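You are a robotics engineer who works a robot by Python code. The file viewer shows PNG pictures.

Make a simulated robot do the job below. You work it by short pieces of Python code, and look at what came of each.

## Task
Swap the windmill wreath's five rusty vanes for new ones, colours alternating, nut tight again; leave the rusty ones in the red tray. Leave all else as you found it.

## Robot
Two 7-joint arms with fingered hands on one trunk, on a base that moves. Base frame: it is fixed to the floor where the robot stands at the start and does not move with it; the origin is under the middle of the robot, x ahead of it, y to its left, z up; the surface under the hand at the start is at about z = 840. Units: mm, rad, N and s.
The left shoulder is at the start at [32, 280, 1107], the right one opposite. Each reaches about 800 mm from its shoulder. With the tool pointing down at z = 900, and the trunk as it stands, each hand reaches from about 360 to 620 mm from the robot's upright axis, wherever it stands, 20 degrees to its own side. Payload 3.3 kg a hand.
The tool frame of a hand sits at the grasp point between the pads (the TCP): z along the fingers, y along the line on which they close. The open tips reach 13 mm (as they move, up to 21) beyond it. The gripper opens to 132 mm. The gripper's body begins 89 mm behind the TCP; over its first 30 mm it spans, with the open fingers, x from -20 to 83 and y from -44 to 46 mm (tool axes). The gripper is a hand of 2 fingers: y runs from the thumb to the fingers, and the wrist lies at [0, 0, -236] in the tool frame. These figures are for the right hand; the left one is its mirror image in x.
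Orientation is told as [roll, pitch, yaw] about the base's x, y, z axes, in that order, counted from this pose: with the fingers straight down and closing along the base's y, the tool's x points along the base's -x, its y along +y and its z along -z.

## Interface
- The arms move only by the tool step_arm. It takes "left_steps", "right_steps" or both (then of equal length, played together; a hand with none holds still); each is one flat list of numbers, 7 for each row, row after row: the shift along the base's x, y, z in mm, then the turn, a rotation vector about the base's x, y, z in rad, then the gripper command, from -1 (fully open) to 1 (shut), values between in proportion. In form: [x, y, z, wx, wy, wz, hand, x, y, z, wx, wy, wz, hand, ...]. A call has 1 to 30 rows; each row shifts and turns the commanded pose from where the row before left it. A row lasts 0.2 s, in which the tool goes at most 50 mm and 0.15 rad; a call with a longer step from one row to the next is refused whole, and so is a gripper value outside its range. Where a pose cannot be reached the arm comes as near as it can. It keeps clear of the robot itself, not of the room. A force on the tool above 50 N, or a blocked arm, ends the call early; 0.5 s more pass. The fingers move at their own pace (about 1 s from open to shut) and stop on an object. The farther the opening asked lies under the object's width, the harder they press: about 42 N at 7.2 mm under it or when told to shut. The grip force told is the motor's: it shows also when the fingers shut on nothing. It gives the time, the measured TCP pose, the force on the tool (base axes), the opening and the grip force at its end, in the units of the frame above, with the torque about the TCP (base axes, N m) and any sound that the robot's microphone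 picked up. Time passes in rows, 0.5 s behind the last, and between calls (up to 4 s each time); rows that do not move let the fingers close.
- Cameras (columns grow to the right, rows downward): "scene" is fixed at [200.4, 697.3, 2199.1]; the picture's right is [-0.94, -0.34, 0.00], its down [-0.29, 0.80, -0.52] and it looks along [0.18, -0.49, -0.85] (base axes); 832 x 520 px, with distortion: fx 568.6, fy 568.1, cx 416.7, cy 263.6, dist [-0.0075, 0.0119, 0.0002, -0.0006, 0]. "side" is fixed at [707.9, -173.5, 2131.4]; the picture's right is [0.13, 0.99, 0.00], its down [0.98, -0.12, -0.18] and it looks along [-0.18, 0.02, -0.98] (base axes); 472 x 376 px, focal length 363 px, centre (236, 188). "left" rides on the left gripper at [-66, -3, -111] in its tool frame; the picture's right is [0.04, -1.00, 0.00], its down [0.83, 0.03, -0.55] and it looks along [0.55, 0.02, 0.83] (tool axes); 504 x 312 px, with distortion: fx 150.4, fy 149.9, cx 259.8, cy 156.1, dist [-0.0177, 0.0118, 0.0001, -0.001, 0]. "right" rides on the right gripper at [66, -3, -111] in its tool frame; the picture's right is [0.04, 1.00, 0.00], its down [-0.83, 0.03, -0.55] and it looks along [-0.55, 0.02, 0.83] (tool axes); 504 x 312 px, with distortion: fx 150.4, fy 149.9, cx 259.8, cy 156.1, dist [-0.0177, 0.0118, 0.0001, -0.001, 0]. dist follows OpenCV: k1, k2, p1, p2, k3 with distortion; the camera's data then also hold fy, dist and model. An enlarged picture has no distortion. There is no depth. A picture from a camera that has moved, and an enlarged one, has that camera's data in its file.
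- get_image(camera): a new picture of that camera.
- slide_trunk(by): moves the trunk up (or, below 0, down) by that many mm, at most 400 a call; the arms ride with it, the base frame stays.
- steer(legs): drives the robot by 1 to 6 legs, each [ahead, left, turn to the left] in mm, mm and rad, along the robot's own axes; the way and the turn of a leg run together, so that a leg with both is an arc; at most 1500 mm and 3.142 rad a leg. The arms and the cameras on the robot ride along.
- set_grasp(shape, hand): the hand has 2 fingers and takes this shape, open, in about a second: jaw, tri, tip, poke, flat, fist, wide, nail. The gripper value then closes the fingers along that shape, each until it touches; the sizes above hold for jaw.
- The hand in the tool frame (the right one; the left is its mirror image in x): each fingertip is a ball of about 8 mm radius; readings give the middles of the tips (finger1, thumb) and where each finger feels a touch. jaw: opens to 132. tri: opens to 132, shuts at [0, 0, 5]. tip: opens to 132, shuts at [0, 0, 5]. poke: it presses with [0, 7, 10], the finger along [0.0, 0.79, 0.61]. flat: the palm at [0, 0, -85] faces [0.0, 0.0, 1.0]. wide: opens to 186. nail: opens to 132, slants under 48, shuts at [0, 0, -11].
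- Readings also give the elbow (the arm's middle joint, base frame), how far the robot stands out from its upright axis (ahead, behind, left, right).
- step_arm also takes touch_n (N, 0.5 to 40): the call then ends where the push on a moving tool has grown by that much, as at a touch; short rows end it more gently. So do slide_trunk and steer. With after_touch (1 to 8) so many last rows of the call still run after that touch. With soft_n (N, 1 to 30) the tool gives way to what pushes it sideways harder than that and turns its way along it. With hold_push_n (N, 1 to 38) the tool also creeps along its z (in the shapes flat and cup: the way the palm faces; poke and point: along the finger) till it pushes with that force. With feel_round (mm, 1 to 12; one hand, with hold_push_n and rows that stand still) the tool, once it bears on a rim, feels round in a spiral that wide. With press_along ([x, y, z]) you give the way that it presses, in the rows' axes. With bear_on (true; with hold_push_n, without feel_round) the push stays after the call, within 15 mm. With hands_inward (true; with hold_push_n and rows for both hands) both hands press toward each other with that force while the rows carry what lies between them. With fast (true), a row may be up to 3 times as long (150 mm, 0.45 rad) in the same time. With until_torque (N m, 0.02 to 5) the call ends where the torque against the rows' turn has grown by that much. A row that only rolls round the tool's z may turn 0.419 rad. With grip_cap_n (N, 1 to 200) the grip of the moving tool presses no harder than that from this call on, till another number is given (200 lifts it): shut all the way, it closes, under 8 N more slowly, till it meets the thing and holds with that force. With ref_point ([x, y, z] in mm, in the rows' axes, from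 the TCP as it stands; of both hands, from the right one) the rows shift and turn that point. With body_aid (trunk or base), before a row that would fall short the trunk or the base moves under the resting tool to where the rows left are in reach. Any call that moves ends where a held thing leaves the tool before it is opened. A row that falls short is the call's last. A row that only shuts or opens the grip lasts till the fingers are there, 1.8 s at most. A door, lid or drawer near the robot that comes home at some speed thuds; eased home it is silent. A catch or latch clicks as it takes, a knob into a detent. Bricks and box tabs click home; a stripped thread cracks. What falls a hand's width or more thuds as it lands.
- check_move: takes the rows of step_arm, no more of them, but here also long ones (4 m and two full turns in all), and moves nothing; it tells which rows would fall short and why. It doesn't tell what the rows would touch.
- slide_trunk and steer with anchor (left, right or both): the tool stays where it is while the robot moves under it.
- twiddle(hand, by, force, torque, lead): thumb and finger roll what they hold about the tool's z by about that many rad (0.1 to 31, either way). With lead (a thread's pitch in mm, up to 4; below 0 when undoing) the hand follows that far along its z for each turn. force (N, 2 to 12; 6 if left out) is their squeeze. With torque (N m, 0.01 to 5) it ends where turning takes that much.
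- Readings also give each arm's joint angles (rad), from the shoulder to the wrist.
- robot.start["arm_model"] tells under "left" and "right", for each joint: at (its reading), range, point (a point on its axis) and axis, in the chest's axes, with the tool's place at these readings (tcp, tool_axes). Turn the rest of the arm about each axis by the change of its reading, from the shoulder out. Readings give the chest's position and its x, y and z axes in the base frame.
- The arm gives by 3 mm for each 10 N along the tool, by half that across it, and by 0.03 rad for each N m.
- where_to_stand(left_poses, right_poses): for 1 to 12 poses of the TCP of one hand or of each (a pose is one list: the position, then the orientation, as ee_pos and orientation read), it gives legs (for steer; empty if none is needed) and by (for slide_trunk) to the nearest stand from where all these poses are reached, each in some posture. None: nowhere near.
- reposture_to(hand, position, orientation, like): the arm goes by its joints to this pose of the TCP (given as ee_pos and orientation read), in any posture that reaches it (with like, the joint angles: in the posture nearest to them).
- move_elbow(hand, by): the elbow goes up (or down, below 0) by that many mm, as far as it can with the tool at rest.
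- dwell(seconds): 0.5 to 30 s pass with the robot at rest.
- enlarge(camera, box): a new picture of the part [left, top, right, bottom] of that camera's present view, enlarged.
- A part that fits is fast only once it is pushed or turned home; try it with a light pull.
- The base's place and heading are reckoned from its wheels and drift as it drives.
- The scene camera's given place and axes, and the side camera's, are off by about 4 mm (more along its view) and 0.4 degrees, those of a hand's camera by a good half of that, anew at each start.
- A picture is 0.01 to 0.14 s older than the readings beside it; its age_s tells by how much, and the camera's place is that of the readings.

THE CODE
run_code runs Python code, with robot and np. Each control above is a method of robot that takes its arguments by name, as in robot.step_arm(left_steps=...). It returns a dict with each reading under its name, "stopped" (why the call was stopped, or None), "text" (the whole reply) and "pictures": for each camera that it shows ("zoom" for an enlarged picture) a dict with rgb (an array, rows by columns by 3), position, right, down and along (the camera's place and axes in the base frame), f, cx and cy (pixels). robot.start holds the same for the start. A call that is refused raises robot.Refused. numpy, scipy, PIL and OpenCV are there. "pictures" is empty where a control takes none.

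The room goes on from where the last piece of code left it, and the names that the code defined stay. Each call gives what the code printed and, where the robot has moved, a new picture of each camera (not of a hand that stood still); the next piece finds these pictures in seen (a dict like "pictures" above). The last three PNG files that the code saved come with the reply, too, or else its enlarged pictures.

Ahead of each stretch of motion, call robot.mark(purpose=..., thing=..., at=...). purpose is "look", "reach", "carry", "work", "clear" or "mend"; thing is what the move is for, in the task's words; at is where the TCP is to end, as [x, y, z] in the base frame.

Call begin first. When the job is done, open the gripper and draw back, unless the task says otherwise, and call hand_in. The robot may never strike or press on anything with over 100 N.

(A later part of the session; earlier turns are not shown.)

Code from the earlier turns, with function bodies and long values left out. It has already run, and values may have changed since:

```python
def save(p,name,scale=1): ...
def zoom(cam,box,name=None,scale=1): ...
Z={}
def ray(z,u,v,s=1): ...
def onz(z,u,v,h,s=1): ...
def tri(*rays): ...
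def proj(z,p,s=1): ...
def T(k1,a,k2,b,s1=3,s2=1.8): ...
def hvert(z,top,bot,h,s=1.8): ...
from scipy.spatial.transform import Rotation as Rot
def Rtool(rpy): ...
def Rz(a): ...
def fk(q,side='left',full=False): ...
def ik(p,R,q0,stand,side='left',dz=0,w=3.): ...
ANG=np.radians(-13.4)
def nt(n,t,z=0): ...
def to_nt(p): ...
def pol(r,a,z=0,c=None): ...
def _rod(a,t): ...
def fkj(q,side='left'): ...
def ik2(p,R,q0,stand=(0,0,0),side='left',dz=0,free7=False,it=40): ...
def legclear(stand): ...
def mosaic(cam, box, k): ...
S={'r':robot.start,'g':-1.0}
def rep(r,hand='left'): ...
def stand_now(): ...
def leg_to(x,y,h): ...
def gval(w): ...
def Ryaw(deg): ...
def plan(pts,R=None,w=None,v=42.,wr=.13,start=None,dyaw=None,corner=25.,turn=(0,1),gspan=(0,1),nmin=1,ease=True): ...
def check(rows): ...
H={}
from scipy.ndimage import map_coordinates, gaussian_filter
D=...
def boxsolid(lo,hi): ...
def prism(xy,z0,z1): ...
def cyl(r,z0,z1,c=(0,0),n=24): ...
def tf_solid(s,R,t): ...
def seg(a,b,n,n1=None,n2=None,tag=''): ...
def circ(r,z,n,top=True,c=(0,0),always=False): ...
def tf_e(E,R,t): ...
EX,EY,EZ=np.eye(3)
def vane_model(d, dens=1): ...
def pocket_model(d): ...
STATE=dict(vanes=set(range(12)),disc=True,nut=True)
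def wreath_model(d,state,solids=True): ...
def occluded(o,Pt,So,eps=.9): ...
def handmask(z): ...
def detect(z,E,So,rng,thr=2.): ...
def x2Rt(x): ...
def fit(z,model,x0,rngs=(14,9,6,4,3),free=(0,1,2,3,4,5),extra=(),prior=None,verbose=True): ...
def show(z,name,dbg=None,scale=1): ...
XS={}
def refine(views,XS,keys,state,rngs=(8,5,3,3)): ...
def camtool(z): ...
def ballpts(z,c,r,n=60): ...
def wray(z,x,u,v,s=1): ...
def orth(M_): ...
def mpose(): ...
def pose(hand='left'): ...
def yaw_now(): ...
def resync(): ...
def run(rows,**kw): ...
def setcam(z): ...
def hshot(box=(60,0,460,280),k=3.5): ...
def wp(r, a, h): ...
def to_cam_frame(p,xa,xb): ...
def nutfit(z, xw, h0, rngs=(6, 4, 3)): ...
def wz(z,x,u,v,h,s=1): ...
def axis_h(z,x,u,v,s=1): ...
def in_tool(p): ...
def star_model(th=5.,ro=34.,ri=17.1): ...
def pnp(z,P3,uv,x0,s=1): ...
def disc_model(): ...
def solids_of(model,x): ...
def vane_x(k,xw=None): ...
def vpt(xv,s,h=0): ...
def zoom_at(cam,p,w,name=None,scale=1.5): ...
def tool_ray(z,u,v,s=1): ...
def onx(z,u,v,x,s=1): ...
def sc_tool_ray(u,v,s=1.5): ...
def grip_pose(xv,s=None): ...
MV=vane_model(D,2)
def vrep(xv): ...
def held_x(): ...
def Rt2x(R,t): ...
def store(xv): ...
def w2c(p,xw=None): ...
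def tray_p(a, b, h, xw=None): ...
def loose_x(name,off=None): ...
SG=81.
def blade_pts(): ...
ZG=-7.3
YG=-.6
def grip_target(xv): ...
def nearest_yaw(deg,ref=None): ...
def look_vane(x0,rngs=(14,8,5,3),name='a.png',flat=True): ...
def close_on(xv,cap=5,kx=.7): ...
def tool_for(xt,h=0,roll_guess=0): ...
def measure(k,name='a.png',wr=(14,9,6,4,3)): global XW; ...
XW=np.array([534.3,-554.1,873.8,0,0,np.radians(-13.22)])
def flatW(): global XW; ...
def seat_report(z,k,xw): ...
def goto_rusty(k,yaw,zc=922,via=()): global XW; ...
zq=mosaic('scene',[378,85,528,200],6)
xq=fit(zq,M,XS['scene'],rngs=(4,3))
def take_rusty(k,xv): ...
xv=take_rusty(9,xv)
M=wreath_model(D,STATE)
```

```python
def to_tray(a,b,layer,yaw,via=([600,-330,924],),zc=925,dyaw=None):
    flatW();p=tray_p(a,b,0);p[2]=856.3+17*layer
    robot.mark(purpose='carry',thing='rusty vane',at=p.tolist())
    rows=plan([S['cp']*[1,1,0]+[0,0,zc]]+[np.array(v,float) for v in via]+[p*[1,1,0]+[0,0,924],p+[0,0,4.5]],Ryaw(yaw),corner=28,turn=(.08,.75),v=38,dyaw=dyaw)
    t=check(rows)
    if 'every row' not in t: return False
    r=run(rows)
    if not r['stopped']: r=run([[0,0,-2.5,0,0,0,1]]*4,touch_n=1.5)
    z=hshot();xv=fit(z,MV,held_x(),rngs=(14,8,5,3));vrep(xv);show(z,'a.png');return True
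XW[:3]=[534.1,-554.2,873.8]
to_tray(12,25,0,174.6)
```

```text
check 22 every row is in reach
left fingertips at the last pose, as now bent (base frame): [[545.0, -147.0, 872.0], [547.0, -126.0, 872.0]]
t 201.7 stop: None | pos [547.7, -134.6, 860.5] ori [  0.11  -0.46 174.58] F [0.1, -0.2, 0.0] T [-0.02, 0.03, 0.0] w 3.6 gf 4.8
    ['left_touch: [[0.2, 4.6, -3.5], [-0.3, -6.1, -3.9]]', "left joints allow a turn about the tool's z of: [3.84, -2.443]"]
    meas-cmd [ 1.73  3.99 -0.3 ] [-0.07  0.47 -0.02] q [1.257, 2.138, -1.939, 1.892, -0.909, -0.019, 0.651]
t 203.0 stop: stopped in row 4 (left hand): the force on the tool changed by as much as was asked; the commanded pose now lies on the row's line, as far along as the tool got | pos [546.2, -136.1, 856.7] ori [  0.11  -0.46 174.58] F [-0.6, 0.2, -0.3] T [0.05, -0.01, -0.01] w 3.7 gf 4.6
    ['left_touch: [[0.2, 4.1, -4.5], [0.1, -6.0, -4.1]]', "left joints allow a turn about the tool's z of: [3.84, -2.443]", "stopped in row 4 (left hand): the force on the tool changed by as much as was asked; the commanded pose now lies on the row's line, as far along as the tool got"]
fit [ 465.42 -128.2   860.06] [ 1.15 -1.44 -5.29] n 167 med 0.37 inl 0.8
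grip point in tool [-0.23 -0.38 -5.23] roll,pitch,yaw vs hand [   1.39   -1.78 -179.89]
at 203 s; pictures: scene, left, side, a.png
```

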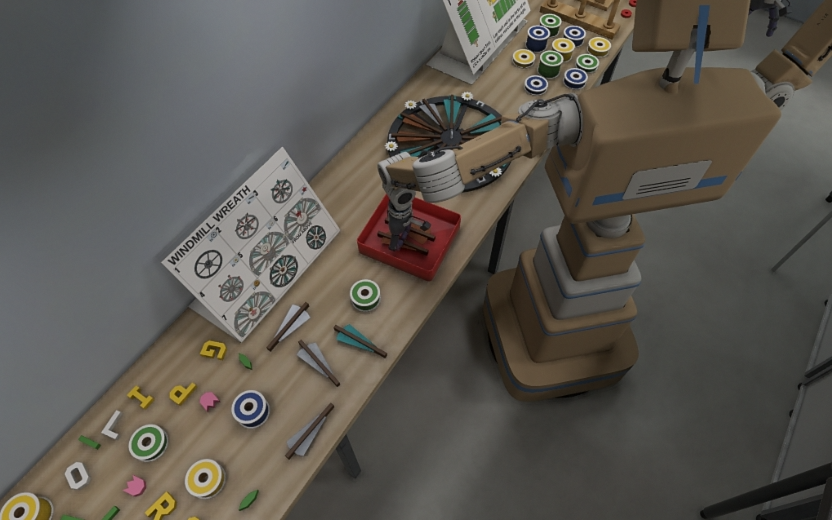

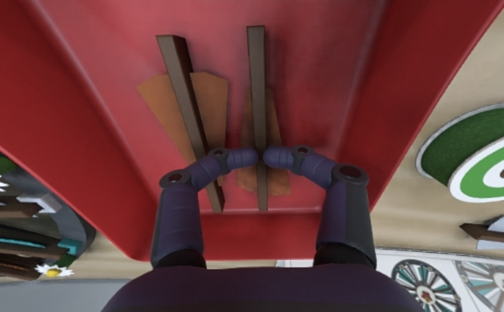

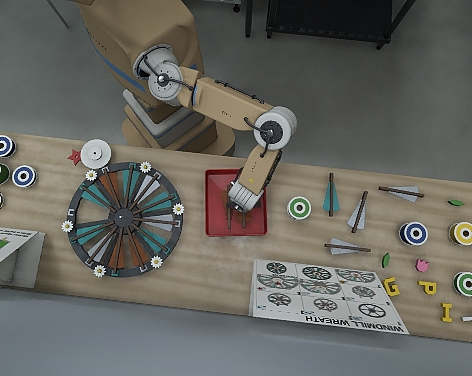

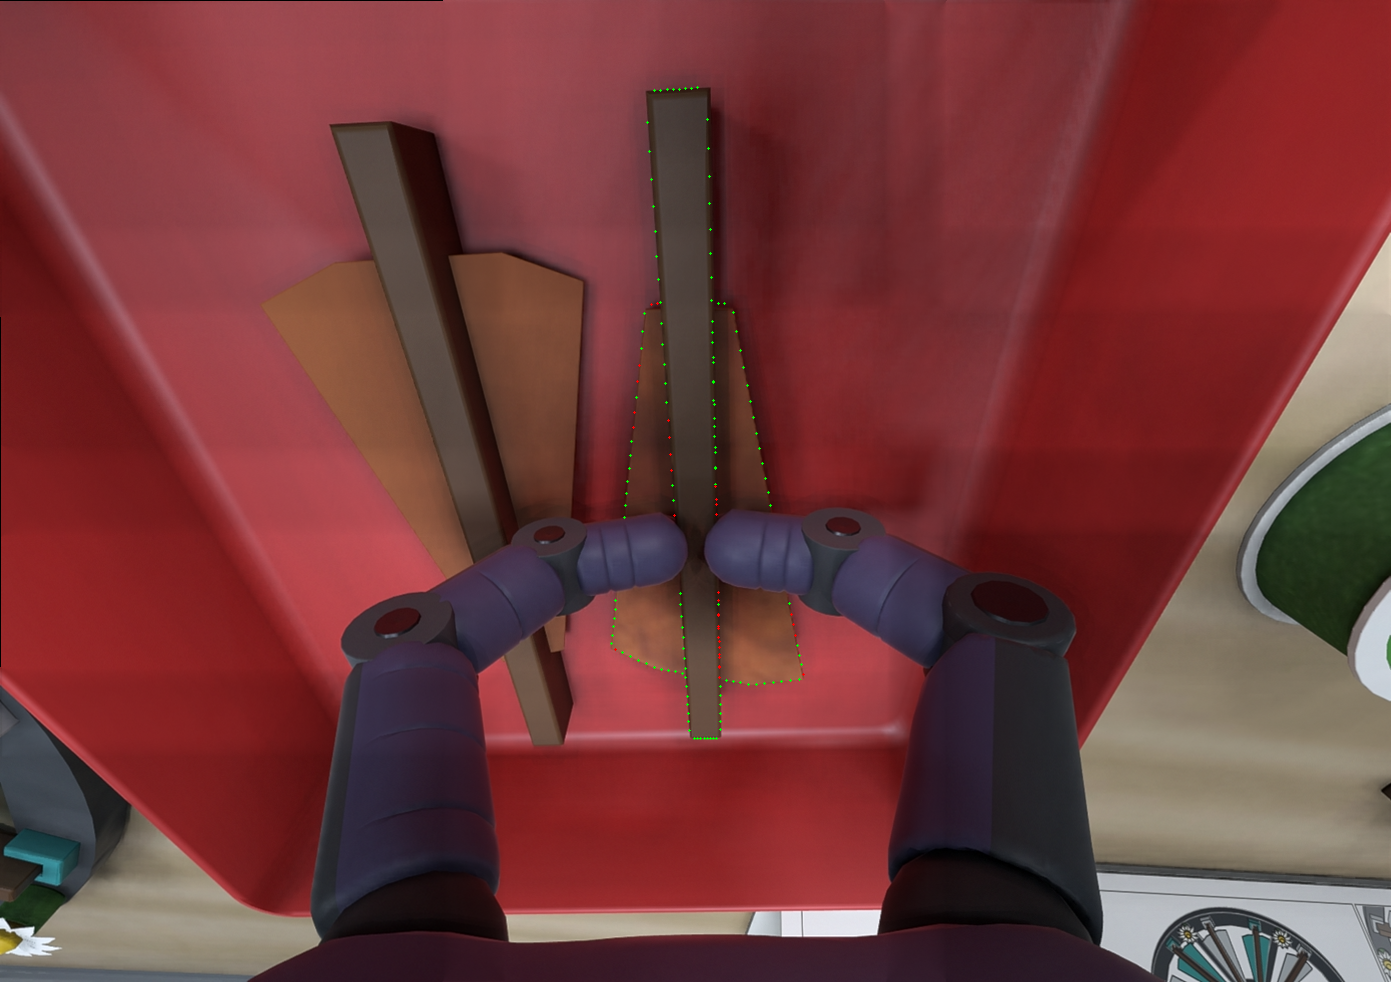

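```python
def coarse(z,model,x0,span=16,step=1.,angs=(-1.5,-.75,0,.75,1.5),extra=(),centre=None):
    E,So=model;R,t=x2Rt(x0);Ew=tf_e(E,R,t);o=np.array(z['position']);v=o-Ew[:,:3];v/=np.linalg.norm(v,axis=1)[:,None]
    ok=((np.abs(Ew[:,6:9]).sum(1)==0)|((v*Ew[:,6:9]).sum(1)*(v*Ew[:,9:12]).sum(1)<0))&(-v@np.array(z['along'])>.3)
    Ew=Ew[ok];Ew=Ew[~occluded(o,Ew[:,:3],[tf_solid(s,R,t) for s in So]+list(extra))]
    im=gaussian_filter(np.sqrt(z['rgb'].astype(np.float32))*16,(1.6,1.6,0));gy,gx=np.gradient(im,axis=(0,1));h,w=gx.shape[:2];hm=handmask(z)
    uv=proj(z,Ew[:,:3]);tt=proj(z,Ew[:,:3]+Ew[:,3:6])-uv;tt/=np.linalg.norm(tt,axis=1)[:,None];n=np.c_[-tt[:,1],tt[:,0]]
    c=np.array(centre if centre is not None else Ew[:,:3].mean(0));best=(-1,None)
    for a in np.radians(angs):
        Pa=(Ew[:,:3]-c)@Rz(a).T+c
        for dx in np.arange(-span,span+.1,step):
            for dy in np.arange(-span,span+.1,step):
                q=proj(z,Pa+[dx,dy,0]).astype(int);m=(q[:,0]>2)&(q[:,0]<w-3)&(q[:,1]>2)&(q[:,1]<h-3);q=q[m]
                g=np.linalg.norm(gx[q[:,1],q[:,0]]*n[m,0:1]+gy[q[:,1],q[:,0]]*n[m,1:2],axis=1)*~hm[q[:,1],q[:,0]]
                sc=np.minimum(g,8).sum()
                if sc>best[0]: best=(sc,(dx,dy,a))
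    dx,dy,a=best[1];print('coarse',dx,dy,np.degrees(a));x=np.array(x0);x[:3]=Rz(a)@(x[:3]-c)+c+[dx,dy,0];x[5]+=a;return x
def drive(n,t,hdeg=-45):
    p=nt(n,t);s0=stand_now();leg=leg_to(p[0],p[1],ANG+np.radians(hdeg));r=rep(robot.steer(legs=[leg]));s1=stand_now();print('leg',np.round(leg,2),'stand',s1,to_nt(np.r_[s1[:2],0]))
    Rb=Rz(s1[2]-s0[2]);pc=Rb@(S['cp']-np.r_[s0[:2],0])+np.r_[s1[:2],0];S['cR']=Rb@S['cR'];pm,Rm=mpose();print('   carried cmd - meas',pc-pm);S['cp']=(pc+pm)/2
    return r
def try_stand(p,yaw,n,t,hdeg=-45,q0=None):
    s=nt(n,t);out=[]
    for dz in (70,0):
        q,e,m=ik2(np.array(p)+[0,0,dz],Ryaw(yaw),q0 if q0 is not None else S['r']['left_joint angles'],(s[0],s[1],ANG+np.radians(hdeg)),dz=148);out.append((q,round(e,1),round(m,2)))
    return out
print(to_nt(np.r_[stand_now()[:2],0]))
xS1=loose_x('S1');g1=vpt(xS1,SG)+[0,0,ZG]
for t_ in (-90,-50,-10): print(t_,try_stand(g1,152.7,-275,t_))
robot.mark(purpose='clear',thing='rusty vane',at=(S['cp']+[0,0,85]).tolist())
run([[0,0,0,0,0,0,gval(17)]])
rows=plan([S['cp']*[1,1,0]+[0,0,938]],Ryaw(152.7),turn=(.35,1),v=30);t=check(rows)
if 'every row' in t:
    run(rows)
    robot.mark(purpose='reach',thing='new silver vane',at=g1.tolist())
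    drive(-275,-35)
    z=hshot();xv=coarse(z,MV,xS1);xv=look_vane(xv)
```

```text
[-276.99 -400.02]
-90 [(array([ 0.82,  2.28, -1.89,  1.73, -0.55,  0.35,  0.1 ]), np.float64(0.0), np.float64(0.29)), (array([ 1.05,  2.13, -2.14,  1.61, -0.49,  0.26,  0.08]), np.float64(0.0), np.float64(0.43))]
-50 [(array([ 0.83,  2.3 , -1.8 ,  1.88, -0.62,  0.25,  0.19]), np.float64(0.1), np.float64(0.26)), (array([ 0.99,  2.13, -2.06,  1.77, -0.5 ,  0.15,  0.18]), np.float64(0.0), np.float64(0.44))]
-10 [(array([ 0.91,  2.31, -1.72,  2.02, -0.74,  0.14,  0.28]), np.float64(0.1), np.float64(0.26)), (array([ 1.01,  2.13, -1.99,  1.9 , -0.58,  0.03,  0.26]), np.float64(0.0), np.float64(0.44))]
t 204.0 stop: None | pos [546.2, -136.1, 857.0] ori [  0.11  -0.46 174.58] F [0.3, -0.1, 0.5] T [0.02, -0.01, -0.01] w 15.8 gf 0.0
    ['left_mean force: [0.16, -0.18, -0.23]', "left joints allow a turn about the tool's z of: [3.84, -2.443]"]
    meas-cmd [0.  0.  0.3] [0. 0. 0.] q [1.262, 2.128, -1.962, 1.888, -0.89, -0.028, 0.656]
check 7 every row is in reach
left fingertips at the last pose, as now bent (base frame): [[539.0, -152.0, 948.0], [554.0, -123.0, 949.0]]
t 205.7 stop: None | pos [546.7, -137.7, 937.4] ori [ -0.29   0.11 152.52] F [0.1, 0.4, -1.0] T [0.01, 0.02, 0.0] w 16.2 gf 0.0
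    ["left joints allow a turn about the tool's z of: [3.491, -2.618]"]
    meas-cmd [ 0.5 -1.6 -0.6] [ 0.2  -0.23 -0.18] q [1.087, 2.272, -1.593, 2.035, -1.065, 0.096, 0.34]
t 208.3 stop: None | pos [632.7, 238.5, 937.8] ori [ -0.23   0.17 153.61] F [-0.2, -0.2, -0.5] T [-0.04, 0.0, 0.02] w 16.2 gf 0.0
leg [-258.22  258.01    0.01] stand [ 97.1  -49.4   -1.02] [-274.1   -25.55]
   carried cmd - meas [ 1.43 -7.77  0.2 ]
coarse 4.0 -1.0 -0.7500000000000001
fit [551.47 307.75 862.63] [  0.48   1.8  -27.92] n 166 med 0.17 inl 0.98
grip point in tool [-25.24 -26.67  77.83] roll,pitch,yaw vs hand [ -0.41   1.81 179.03]
at 208 s; pictures: scene, right, left, side, a.png
```

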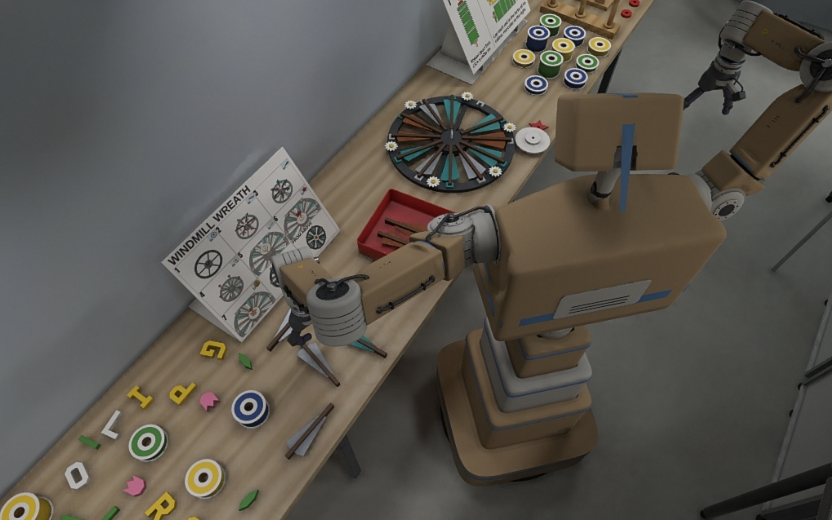

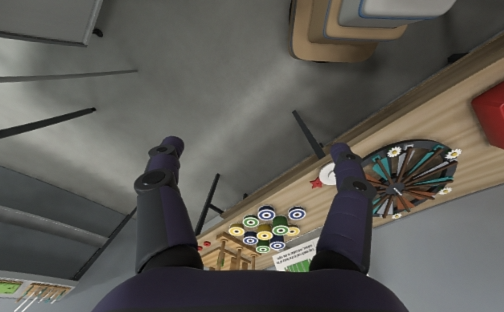

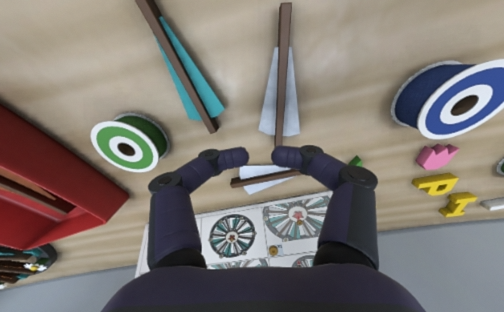

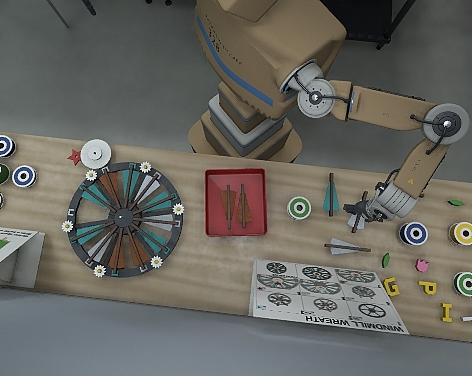

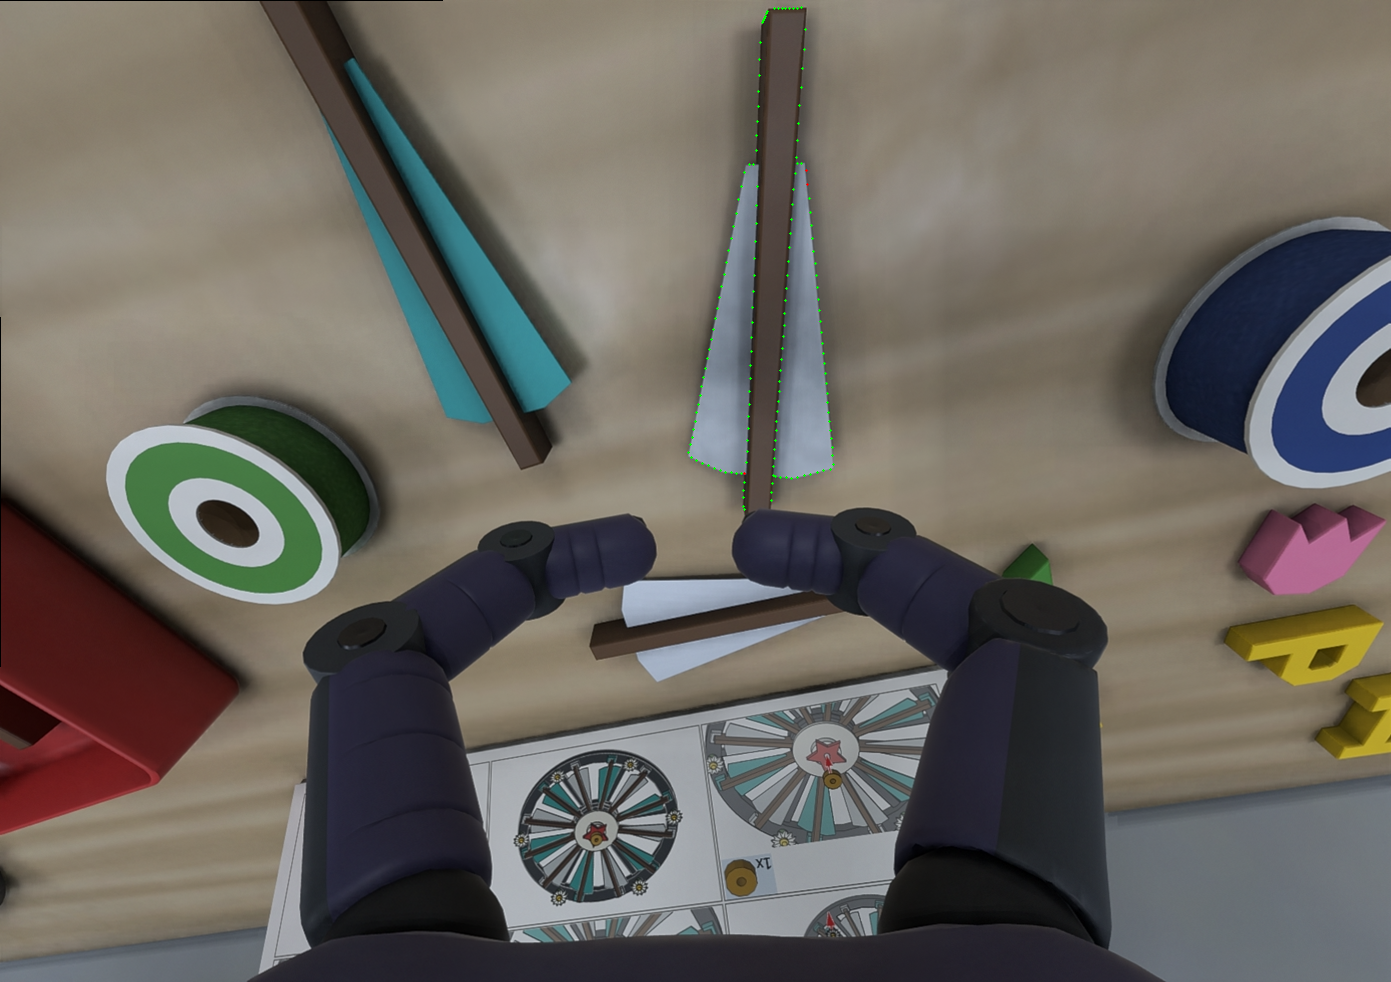

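```python
zS1=S['z']
st_all=dict(vanes=set(range(12)),disc=False,nut=False);st_0=dict(vanes=set(range(12)),disc=True,nut=True)
Mall=wreath_model(D,st_all)
views2={'v1':H['v1'],'v2':H['v2'],'zq':zq,'h1':H['h1'],'right':Z['right0']}
X2={'v1':fit(H['v1'],Mall,np.array([535.07,-554.26,874.79,0,0,np.radians(-13.26)]),rngs=(5,3)),'v2':fit(H['v2'],Mall,np.array([534.01,-554.07,873.73,0,0,np.radians(-13.18)]),rngs=(5,3)),'zq':xq.copy(),'h1':fit(H['h1'],wreath_model(D,st_0),np.array([533.04,-554.39,873.27,0,0,np.radians(-13.43)]),rngs=(5,3)),'right':XS['right'].copy()}
D0=dict(D)
refine(views2,X2,['L','hw','hs','zb','pitch','s0','w0','s1','w1','s2','w2','pw','p0','p1','pz','pin','pr','rimz','rimr','rimb'],{'v1':st_all,'v2':st_all,'zq':st_all,'h1':st_0,'right':st_0},rngs=(5,3,3))
MV=vane_model(D,2);M=wreath_model(D,STATE)
resync();zS1['tcp'],zS1['R']=pose();setcam(zS1)
x=coarse(zS1,MV,xS1,span=10);x=fit(zS1,MV,x,rngs=(8,5,3),free=(0,1,2,5));xf=fit(zS1,MV,x,rngs=(3,3));xv=x
```

```text
fit [ 535.07 -554.26  874.79] [ -0.03  -0.02 -13.26] n 856 med 0.3 inl 0.9
fit [ 534.01 -554.07  873.73] [ -0.03  -0.02 -13.18] n 755 med 0.4 inl 0.84
fit [ 533.04 -554.39  873.27] [ -0.05   0.08 -13.43] n 875 med 0.2 inl 0.91
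{'ro': 190.5, 'L': 156.27, 'hw': 4.89, 'hs': 16.93, 'zb': -7.67, 'pitch': 0.24, 's0': 32.09, 'w0': 9.05, 's1': 131.13, 'w1': 30.09, 's2': 137.16, 'w2': 14.98, 'pw': 11.41, 'p0': 178.83, 'p1': 197.2, 'pz': -9.87, 'pin': 5.68, 'pr': 191.43, 'rimz': -17.54, 'rimr': 202.65, 'rimb': -31.44, 'dr': 54.93, 'dz': 5.55, 'br': 24.0, 'bz': 15.0, 'nr': 14.53, 'nz': 35.24}
coarse 3.0 3.0 0.0
fit [549.87 311.68 858.85] [  0.     0.   -27.52] n 166 med 0.19 inl 0.98
fit [550.16 311.3  860.88] [  0.31   1.08 -27.41] n 164 med 0.14 inl 0.99
at 208 s; pictures: none, as the robot has not moved
```

```python
SG=81.
def look_flat(x0,rngs=(14,8,5,3),name='a.png'):
    z=hshot();z['R']=orth((z['R']+mpose()[1]*2)/3);setcam(z)
    x=fit(z,MV,np.r_[x0[:3],0,0,x0[5]],rngs=rngs,free=(0,1,2,5));xf=fit(z,MV,x,rngs=(3,3),verbose=False)
    # back into the commanded frame
    Rc=S['cR']@z['R'].T;out=[]
    for y in (x,xf):
        R,t=x2Rt(y);out.append(Rt2x(Rc@R,Rc@(t-S['cp'])+S['cp']))
    vrep(out[0]);vrep(out[1]);show(z,name);S['z']=z
    return out[0]
def approach_new(xv,yaw):
    R=Ryaw(nearest_yaw(np.degrees(xv[5]),yaw));tgt=vpt(xv,SG)+[0,0,ZG]-R@np.array([0,YG,0])
    robot.mark(purpose='reach',thing='new vane',at=tgt.tolist())
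    rows=plan([tgt+[0,0,38],tgt+[0,0,3]],R,corner=20,v=26,turn=(0,.7));t=check(rows)
    if 'every row' in t:
        run(rows);z=hshot();x=coarse(z,MV,np.r_[xv[:3],0,0,xv[5]],span=6,angs=(-.7,0,.7));return look_flat(x)
xv=approach_new(xv,152.7)
```

```text
check 5 every row is in reach
left fingertips at the last pose, as now bent (base frame): [[613.0, 257.0, 865.0], [629.0, 287.0, 866.0]]
t 209.6 stop: None | pos [620.7, 271.6, 854.0] ori [ -0.06  -0.17 152.29] F [-0.1, -0.1, -0.9] T [-0.03, 0.03, 0.04] w 16.2 gf 0.0
    ["left joints allow a turn about the tool's z of: [3.316, -2.967]"]
    meas-cmd [-0.73 -2.12 -0.55] [ 0.13  0.13 -0.19] q [1.21, 2.187, -2.019, 1.862, -0.791, 0.007, 0.164]
coarse 1.0 2.0 0.0
fit [550.84 314.14 858.82] [  0.    0.  -27.6] n 158 med 0.33 inl 0.95
grip point in tool [-0.29 -3.12 -4.27] roll,pitch,yaw vs hand [  -0.04   -0.11 -179.96]
grip point in tool [-0.19 -3.11 -4.57] roll,pitch,yaw vs hand [   0.2     0.27 -179.96]
at 210 s; pictures: scene, left, side, a.png
```

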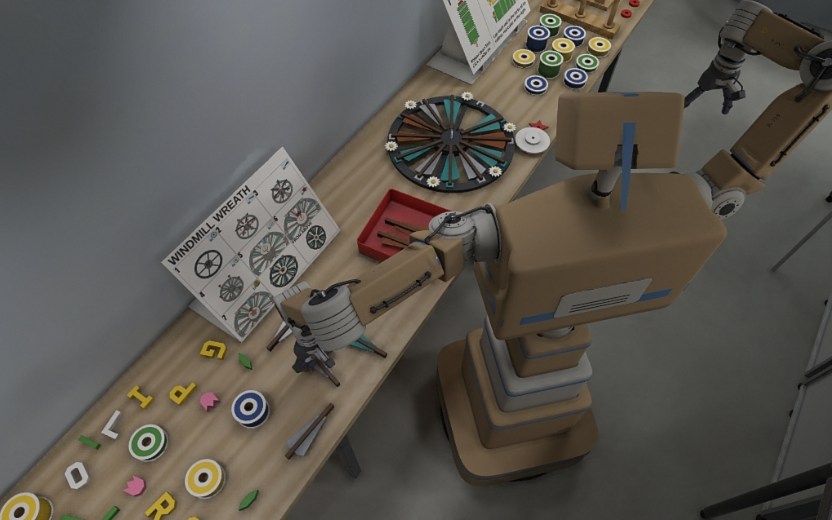

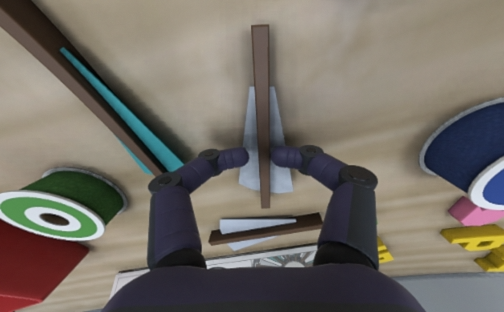

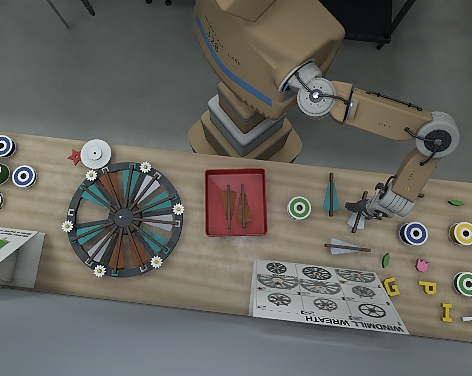

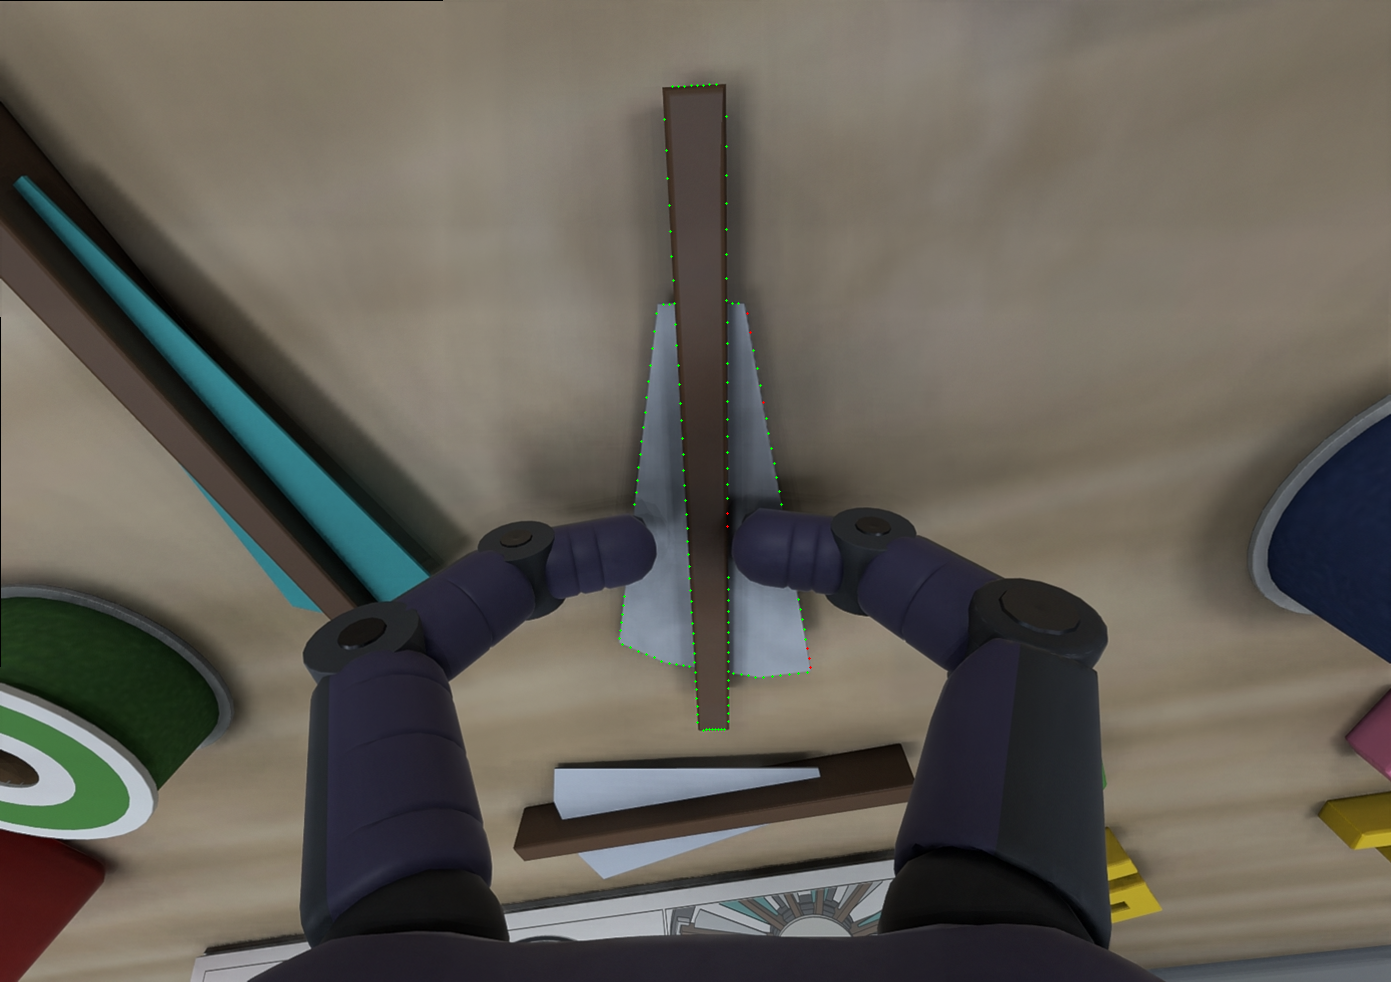

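```python
def take_new(xv,k,zc=932):
    r=close_on(xv)
    xv=look_vane(xv,flat=False);store(xv)
    if in_tool(vpt(xv,SG))[2]<-5.8 and r['left_width']>2.5:
        robot.mark(purpose='carry',thing='new vane',at=(vpt(vane_x(k),SG)+[0,0,ZG]).tolist())
        h=zc-S['cp'][2]-14
        r=run([[0,0,4,0,0,0,1],[0,0,10,0,0,0,1],[0,0,h*.3,0,0,0,1],[0,0,h*.4,0,0,0,1],[0,0,h*.3,0,0,0,1]])
        xv=look_vane(held_x(),flat=False);store(xv);return xv
xv=take_new(xv,9)
```

```text
t 211.1 stop: None | pos [621.5, 274.1, 851.3] ori [ -0.06  -0.06 152.35] F [0.0, -0.2, 1.7] T [0.02, 0.06, 0.0] w 3.3 gf 5.3
    ['left_touch: [[0.3, 4.5, -4.6], [0.7, -6.3, -4.7]]', "left joints allow a turn about the tool's z of: [3.316, -2.967]"]
    meas-cmd [-0.91 -1.95 -0.22] [ 0.08  0.02 -0.13] q [1.213, 2.18, -2.033, 1.843, -0.78, 0.014, 0.155]
fit [550.24 314.35 859.22] [  0.5    0.18 -27.51] n 163 med 0.31 inl 0.94
grip point in tool [-0.7  -0.64 -7.15] roll,pitch,yaw vs hand [   0.36    0.39 -179.98]
t 212.6 stop: None | pos [622.3, 272.4, 932.1] ori [ -0.17  -0.06 152.35] F [-0.7, -1.2, -0.5] T [-0.01, -0.02, 0.03] w 3.3 gf 5.4
    ['left_touch: [[0.1, 4.2, -3.4], [0.1, -6.0, -3.9]]', "left joints allow a turn about the tool's z of: [3.316, -2.793]"]
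    meas-cmd [-0.11 -3.65  0.1 ] [ 0.18 -0.03 -0.13] q [1.077, 2.332, -1.7, 1.967, -0.981, 0.127, 0.19]
fit [550.21 314.4  938.95] [  0.3   -0.04 -27.52] n 163 med 0.29 inl 0.87
grip point in tool [-0.75 -0.64 -6.79] roll,pitch,yaw vs hand [  0.29   0.11 180.  ]
at 213 s; pictures: scene, left, side, a.png
```

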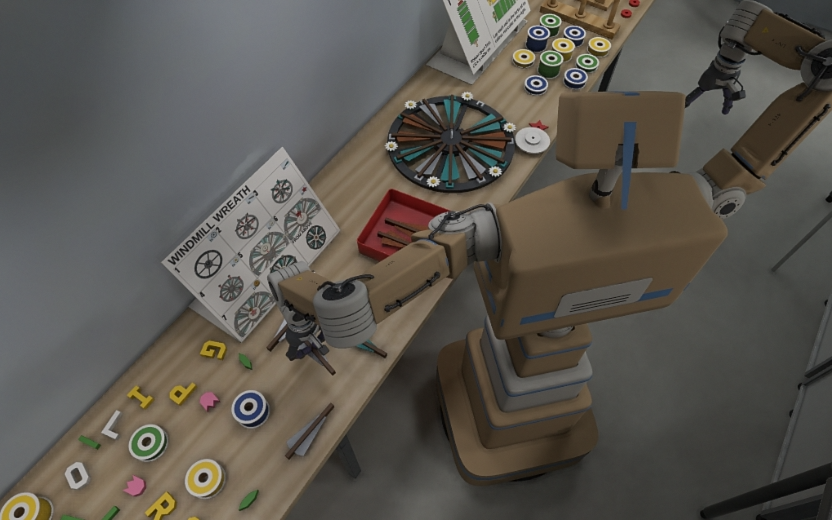

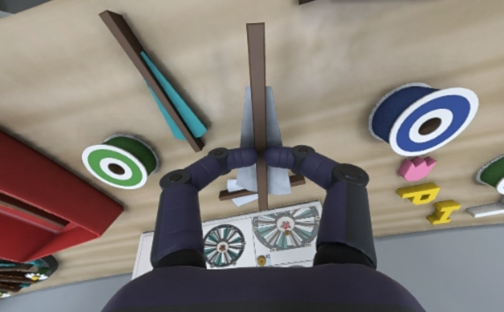

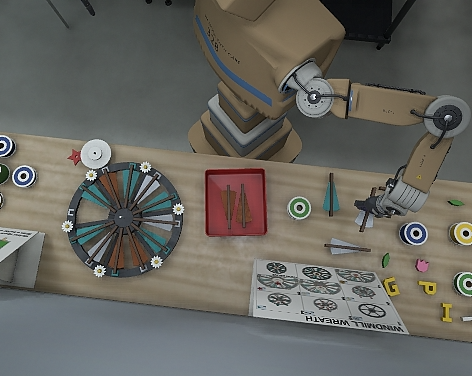

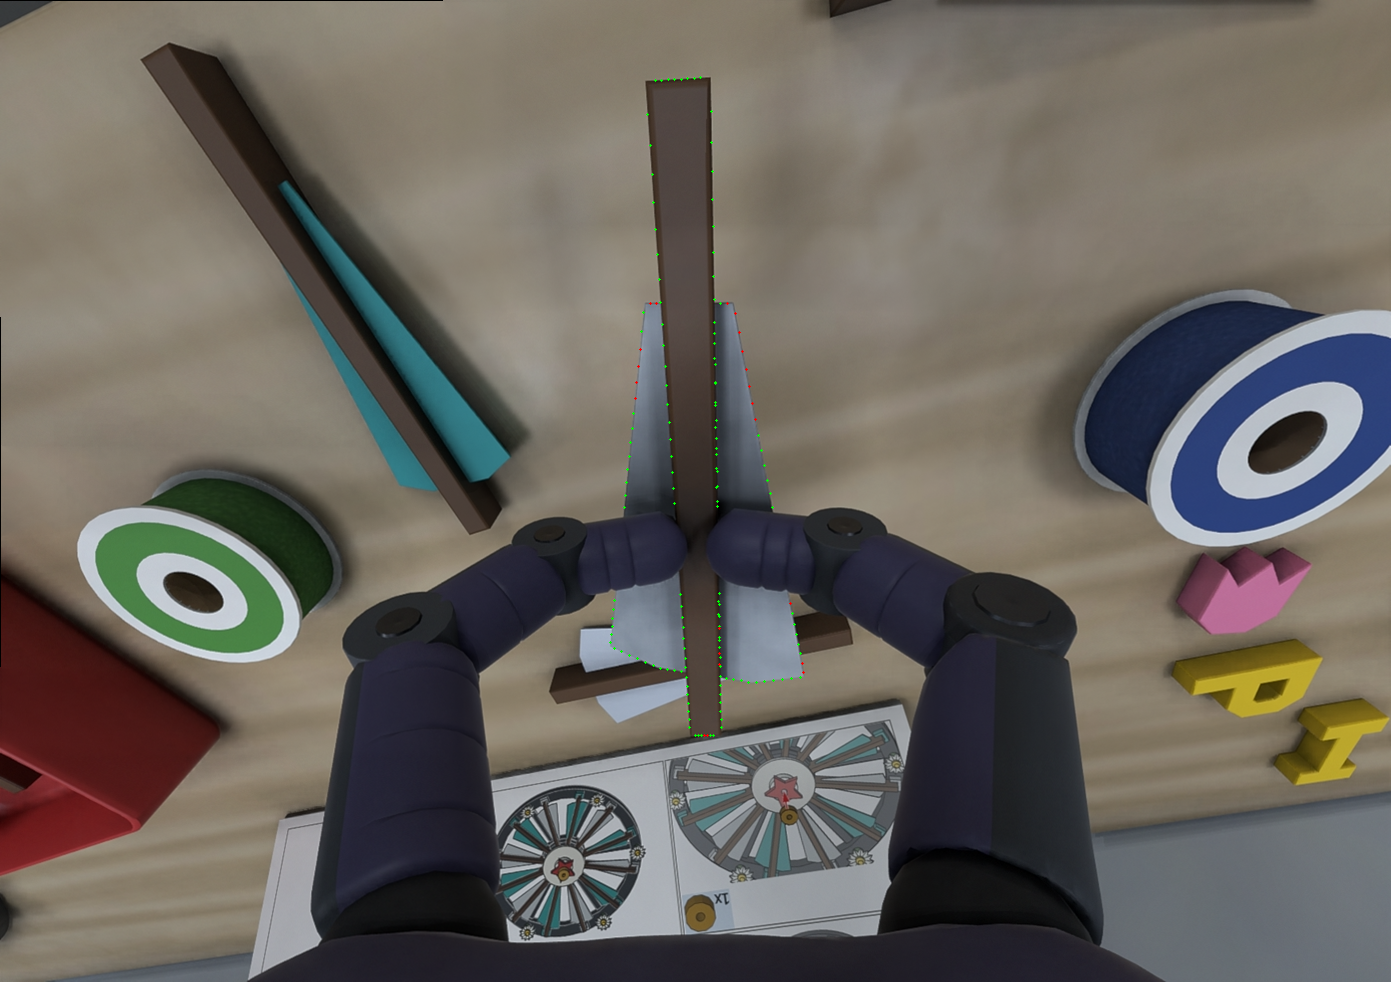

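```python
def drive(n,t,hdeg=-45):
    p=nt(n,t);leg=leg_to(p[0],p[1],ANG+np.radians(hdeg));r=rep(robot.steer(legs=[leg]));s1=stand_now();print('leg',np.round(leg,2),'stand',s1,to_nt(np.r_[s1[:2],0]))
    resync();S['cR']=Ryaw(yaw_now());return r
def find_wreath(held=True,name='a.png'):
    global XW
    z=hshot((0,0,504,280),3);S['z']=z;ex=[]
    if held:
        xv=fit(z,MV,held_x(),rngs=(12,8,5,3));store(xv);vrep(xv);ex=solids_of(MV,xv)
    flatW();x=coarse(z,M,XW,span=14,step=2.,angs=(-1.2,-.6,0,.6,1.2),extra=ex)
    x=fit(z,M,x,rngs=(8,5,3),free=(0,1,2,5),extra=ex);show(z,name);XW=x
drive(-277,-398)
find_wreath()
```

```text
t 215.3 stop: None | pos [531.3, -85.6, 932.1] ori [ -0.29  -0.17 152.52] F [0.6, 0.7, -0.4] T [0.01, -0.01, -0.02] w 3.3 gf 4.7
    ['left_touch: [[-0.2, 4.2, -4.4], [0.0, -5.9, -4.3]]']
leg [ 260.61 -264.36    0.01] stand [   7.4  -413.5    -1.02] [-276.97 -400.53]
fit [459.09 -47.3  939.41] [  0.55  -0.09 -27.48] n 162 med 0.19 inl 0.99
grip point in tool [-0.73 -0.66 -7.06] roll,pitch,yaw vs hand [  0.53   0.17 180.  ]
coarse 0.0 0.0 0.0
fit [ 532.98 -545.94  877.11] [  0.    0.  -13.6] n 651 med 0.56 inl 0.74
at 215 s; pictures: scene, right, left, side, a.png
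```

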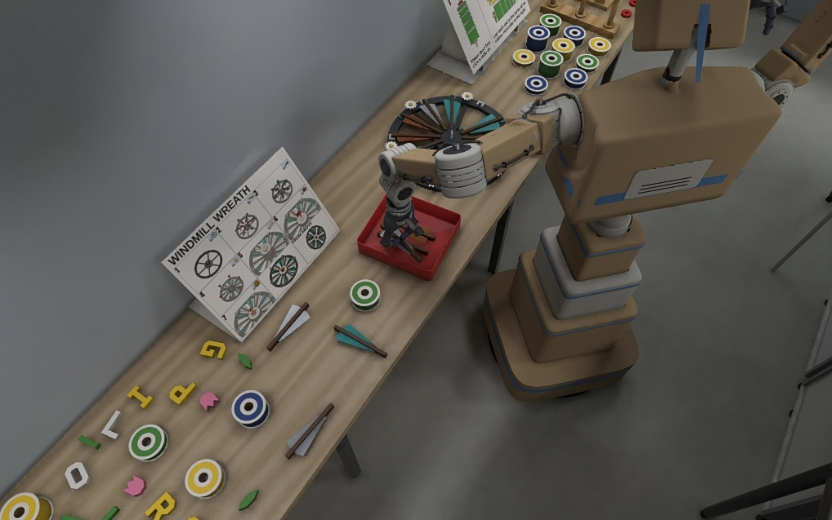

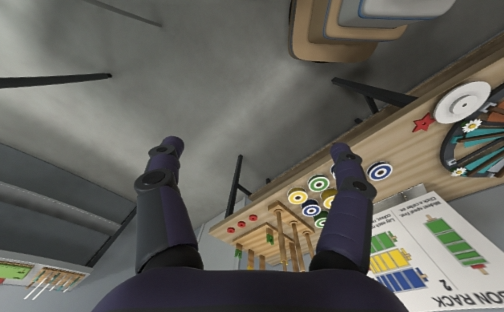

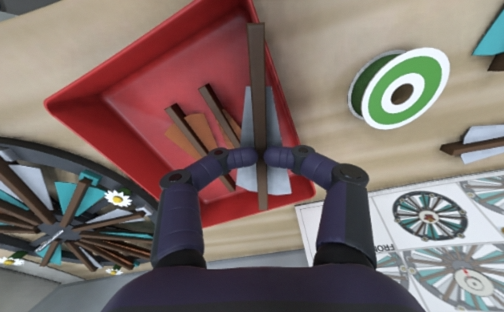

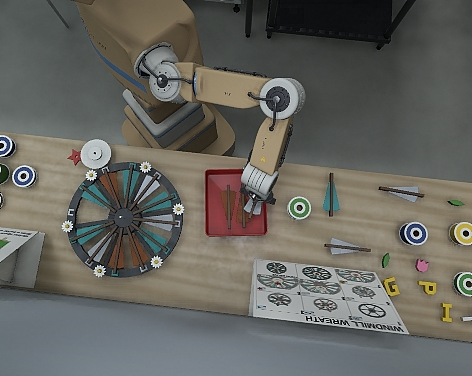

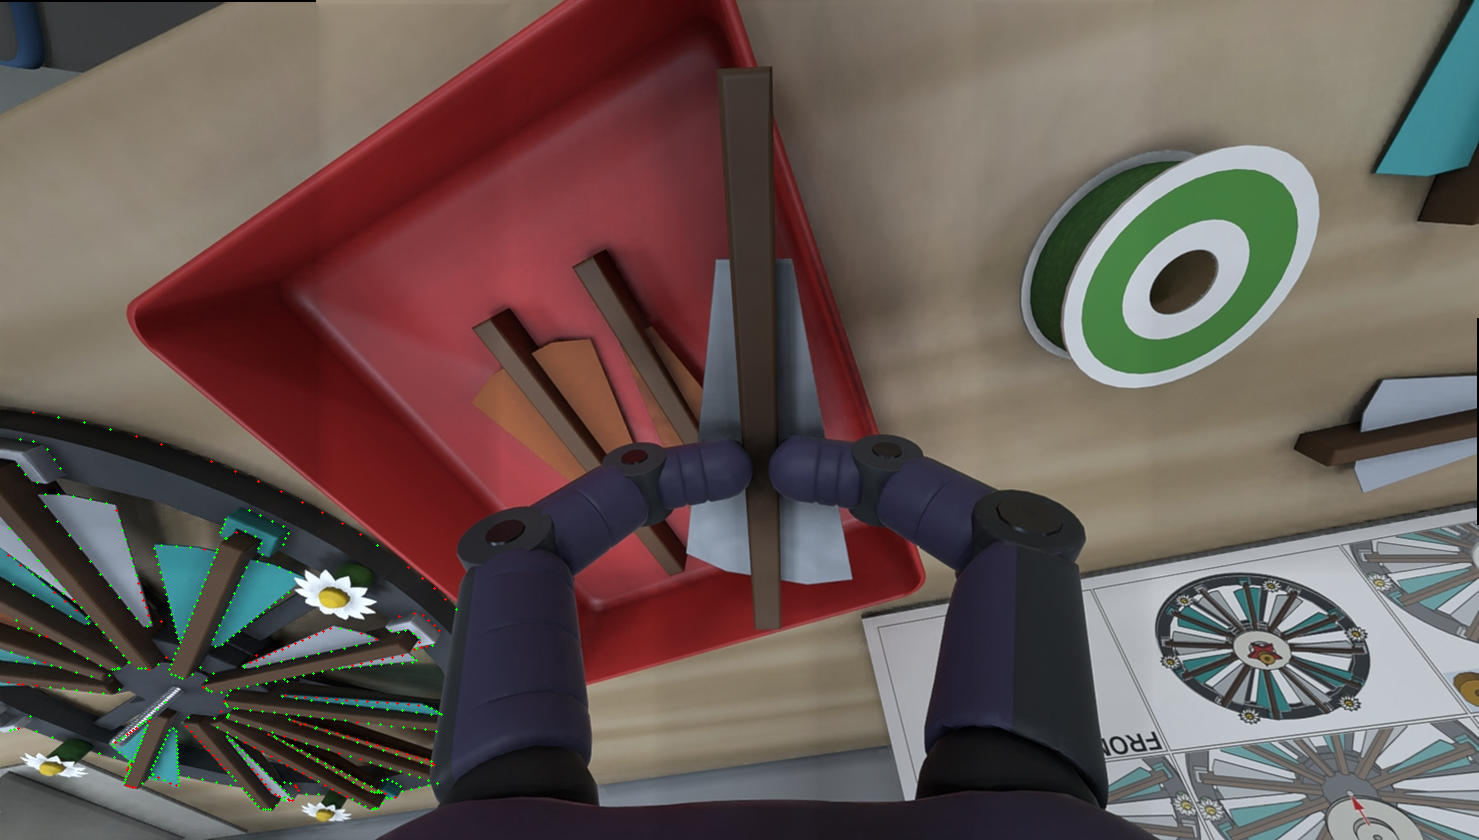

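```python
z=S['z'];x=fit(z,M,XW,rngs=(5,4,3,3),extra=solids_of(MV,held_x()))
XW=np.r_[x[:2],873.8,0,0,x[5]]
def tool_for(xt,h=0):
    # hand stays upright in roll; yaw and pitch are matched, the stick's foot goes over the slot
    Rt,tt=x2Rt(xt);Rv=S['cR']@S['vR'];e=Rot.from_matrix(Rt.T@Rv).as_euler('xyz')
    Rd=Rt@_rod(EX,e[0]);R=Rd@S['vR'].T
    foot=np.array([D['L']/2,0,-D['hs']])
    return tt+Rt@(foot+[0,0,h])-R@(S['vt']+S['vR']@foot),R
def carry_to(k,via,h=17,dyaw=None):
    flatW();p,R=tool_for(vane_x(k),h)
    rows=plan([np.array(v,float) for v in via]+[p*[1,1,0]+[0,0,924],p],R,corner=26,v=36,turn=(.08,.8),dyaw=dyaw)
    t=check(rows)
    if 'every row' in t:
        run(rows);z=hshot();xv=fit(z,MV,held_x(),rngs=(12,8,5,3),verbose=False)
        global XW
        XW=coarse(z,M,XW,span=7,angs=(-.7,0,.7),extra=solids_of(MV,xv));return measure(k)
xv=carry_to(9,[[590,-200,926],[600,-340,925]])
```

```text
fit [ 533.32 -548.16  876.46] [ -0.2   -0.13 -13.45] n 651 med 0.38 inl 0.8
check 20 every row is in reach
left fingertips at the last pose, as now bent (base frame): [[498.0, -659.0, 894.0], [517.0, -663.0, 895.0]]
t 220.0 stop: None | pos [506.5, -660.1, 883.4] ori [-0.11  0.23 76.72] F [0.5, 0.6, -0.8] T [0.02, 0.0, 0.02] w 3.2 gf 5.2
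    ['left_touch: [[1.1, 4.3, -4.5], [1.1, -5.8, -3.9]]', "left joints allow a turn about the tool's z of: [3.142, -3.142]"]
    meas-cmd [ 0.95  0.68 -0.34] [-0.08 -0.1   0.17] q [1.618, 0.428, -2.025, 1.161, -1.171, 0.195, -0.019]
coarse 1.0 -1.0 0.0
fit [ 534.41 -549.62  875.3 ] [  0.     0.12 -13.52] n 306 med 0.26 inl 0.89
grip point in tool [-0.46 -0.83 -6.8 ] roll,pitch,yaw vs hand [  1.09  -0.07 179.79]
foot off slot: inner [-0.82 -0.72] outer [-0.82 -1.1 ] | over the seat 14.9 15.5 | rpy [ 1.21 -0.22 -0.14] vane med 0.23
at 220 s; pictures: scene, left, side, a.png
```

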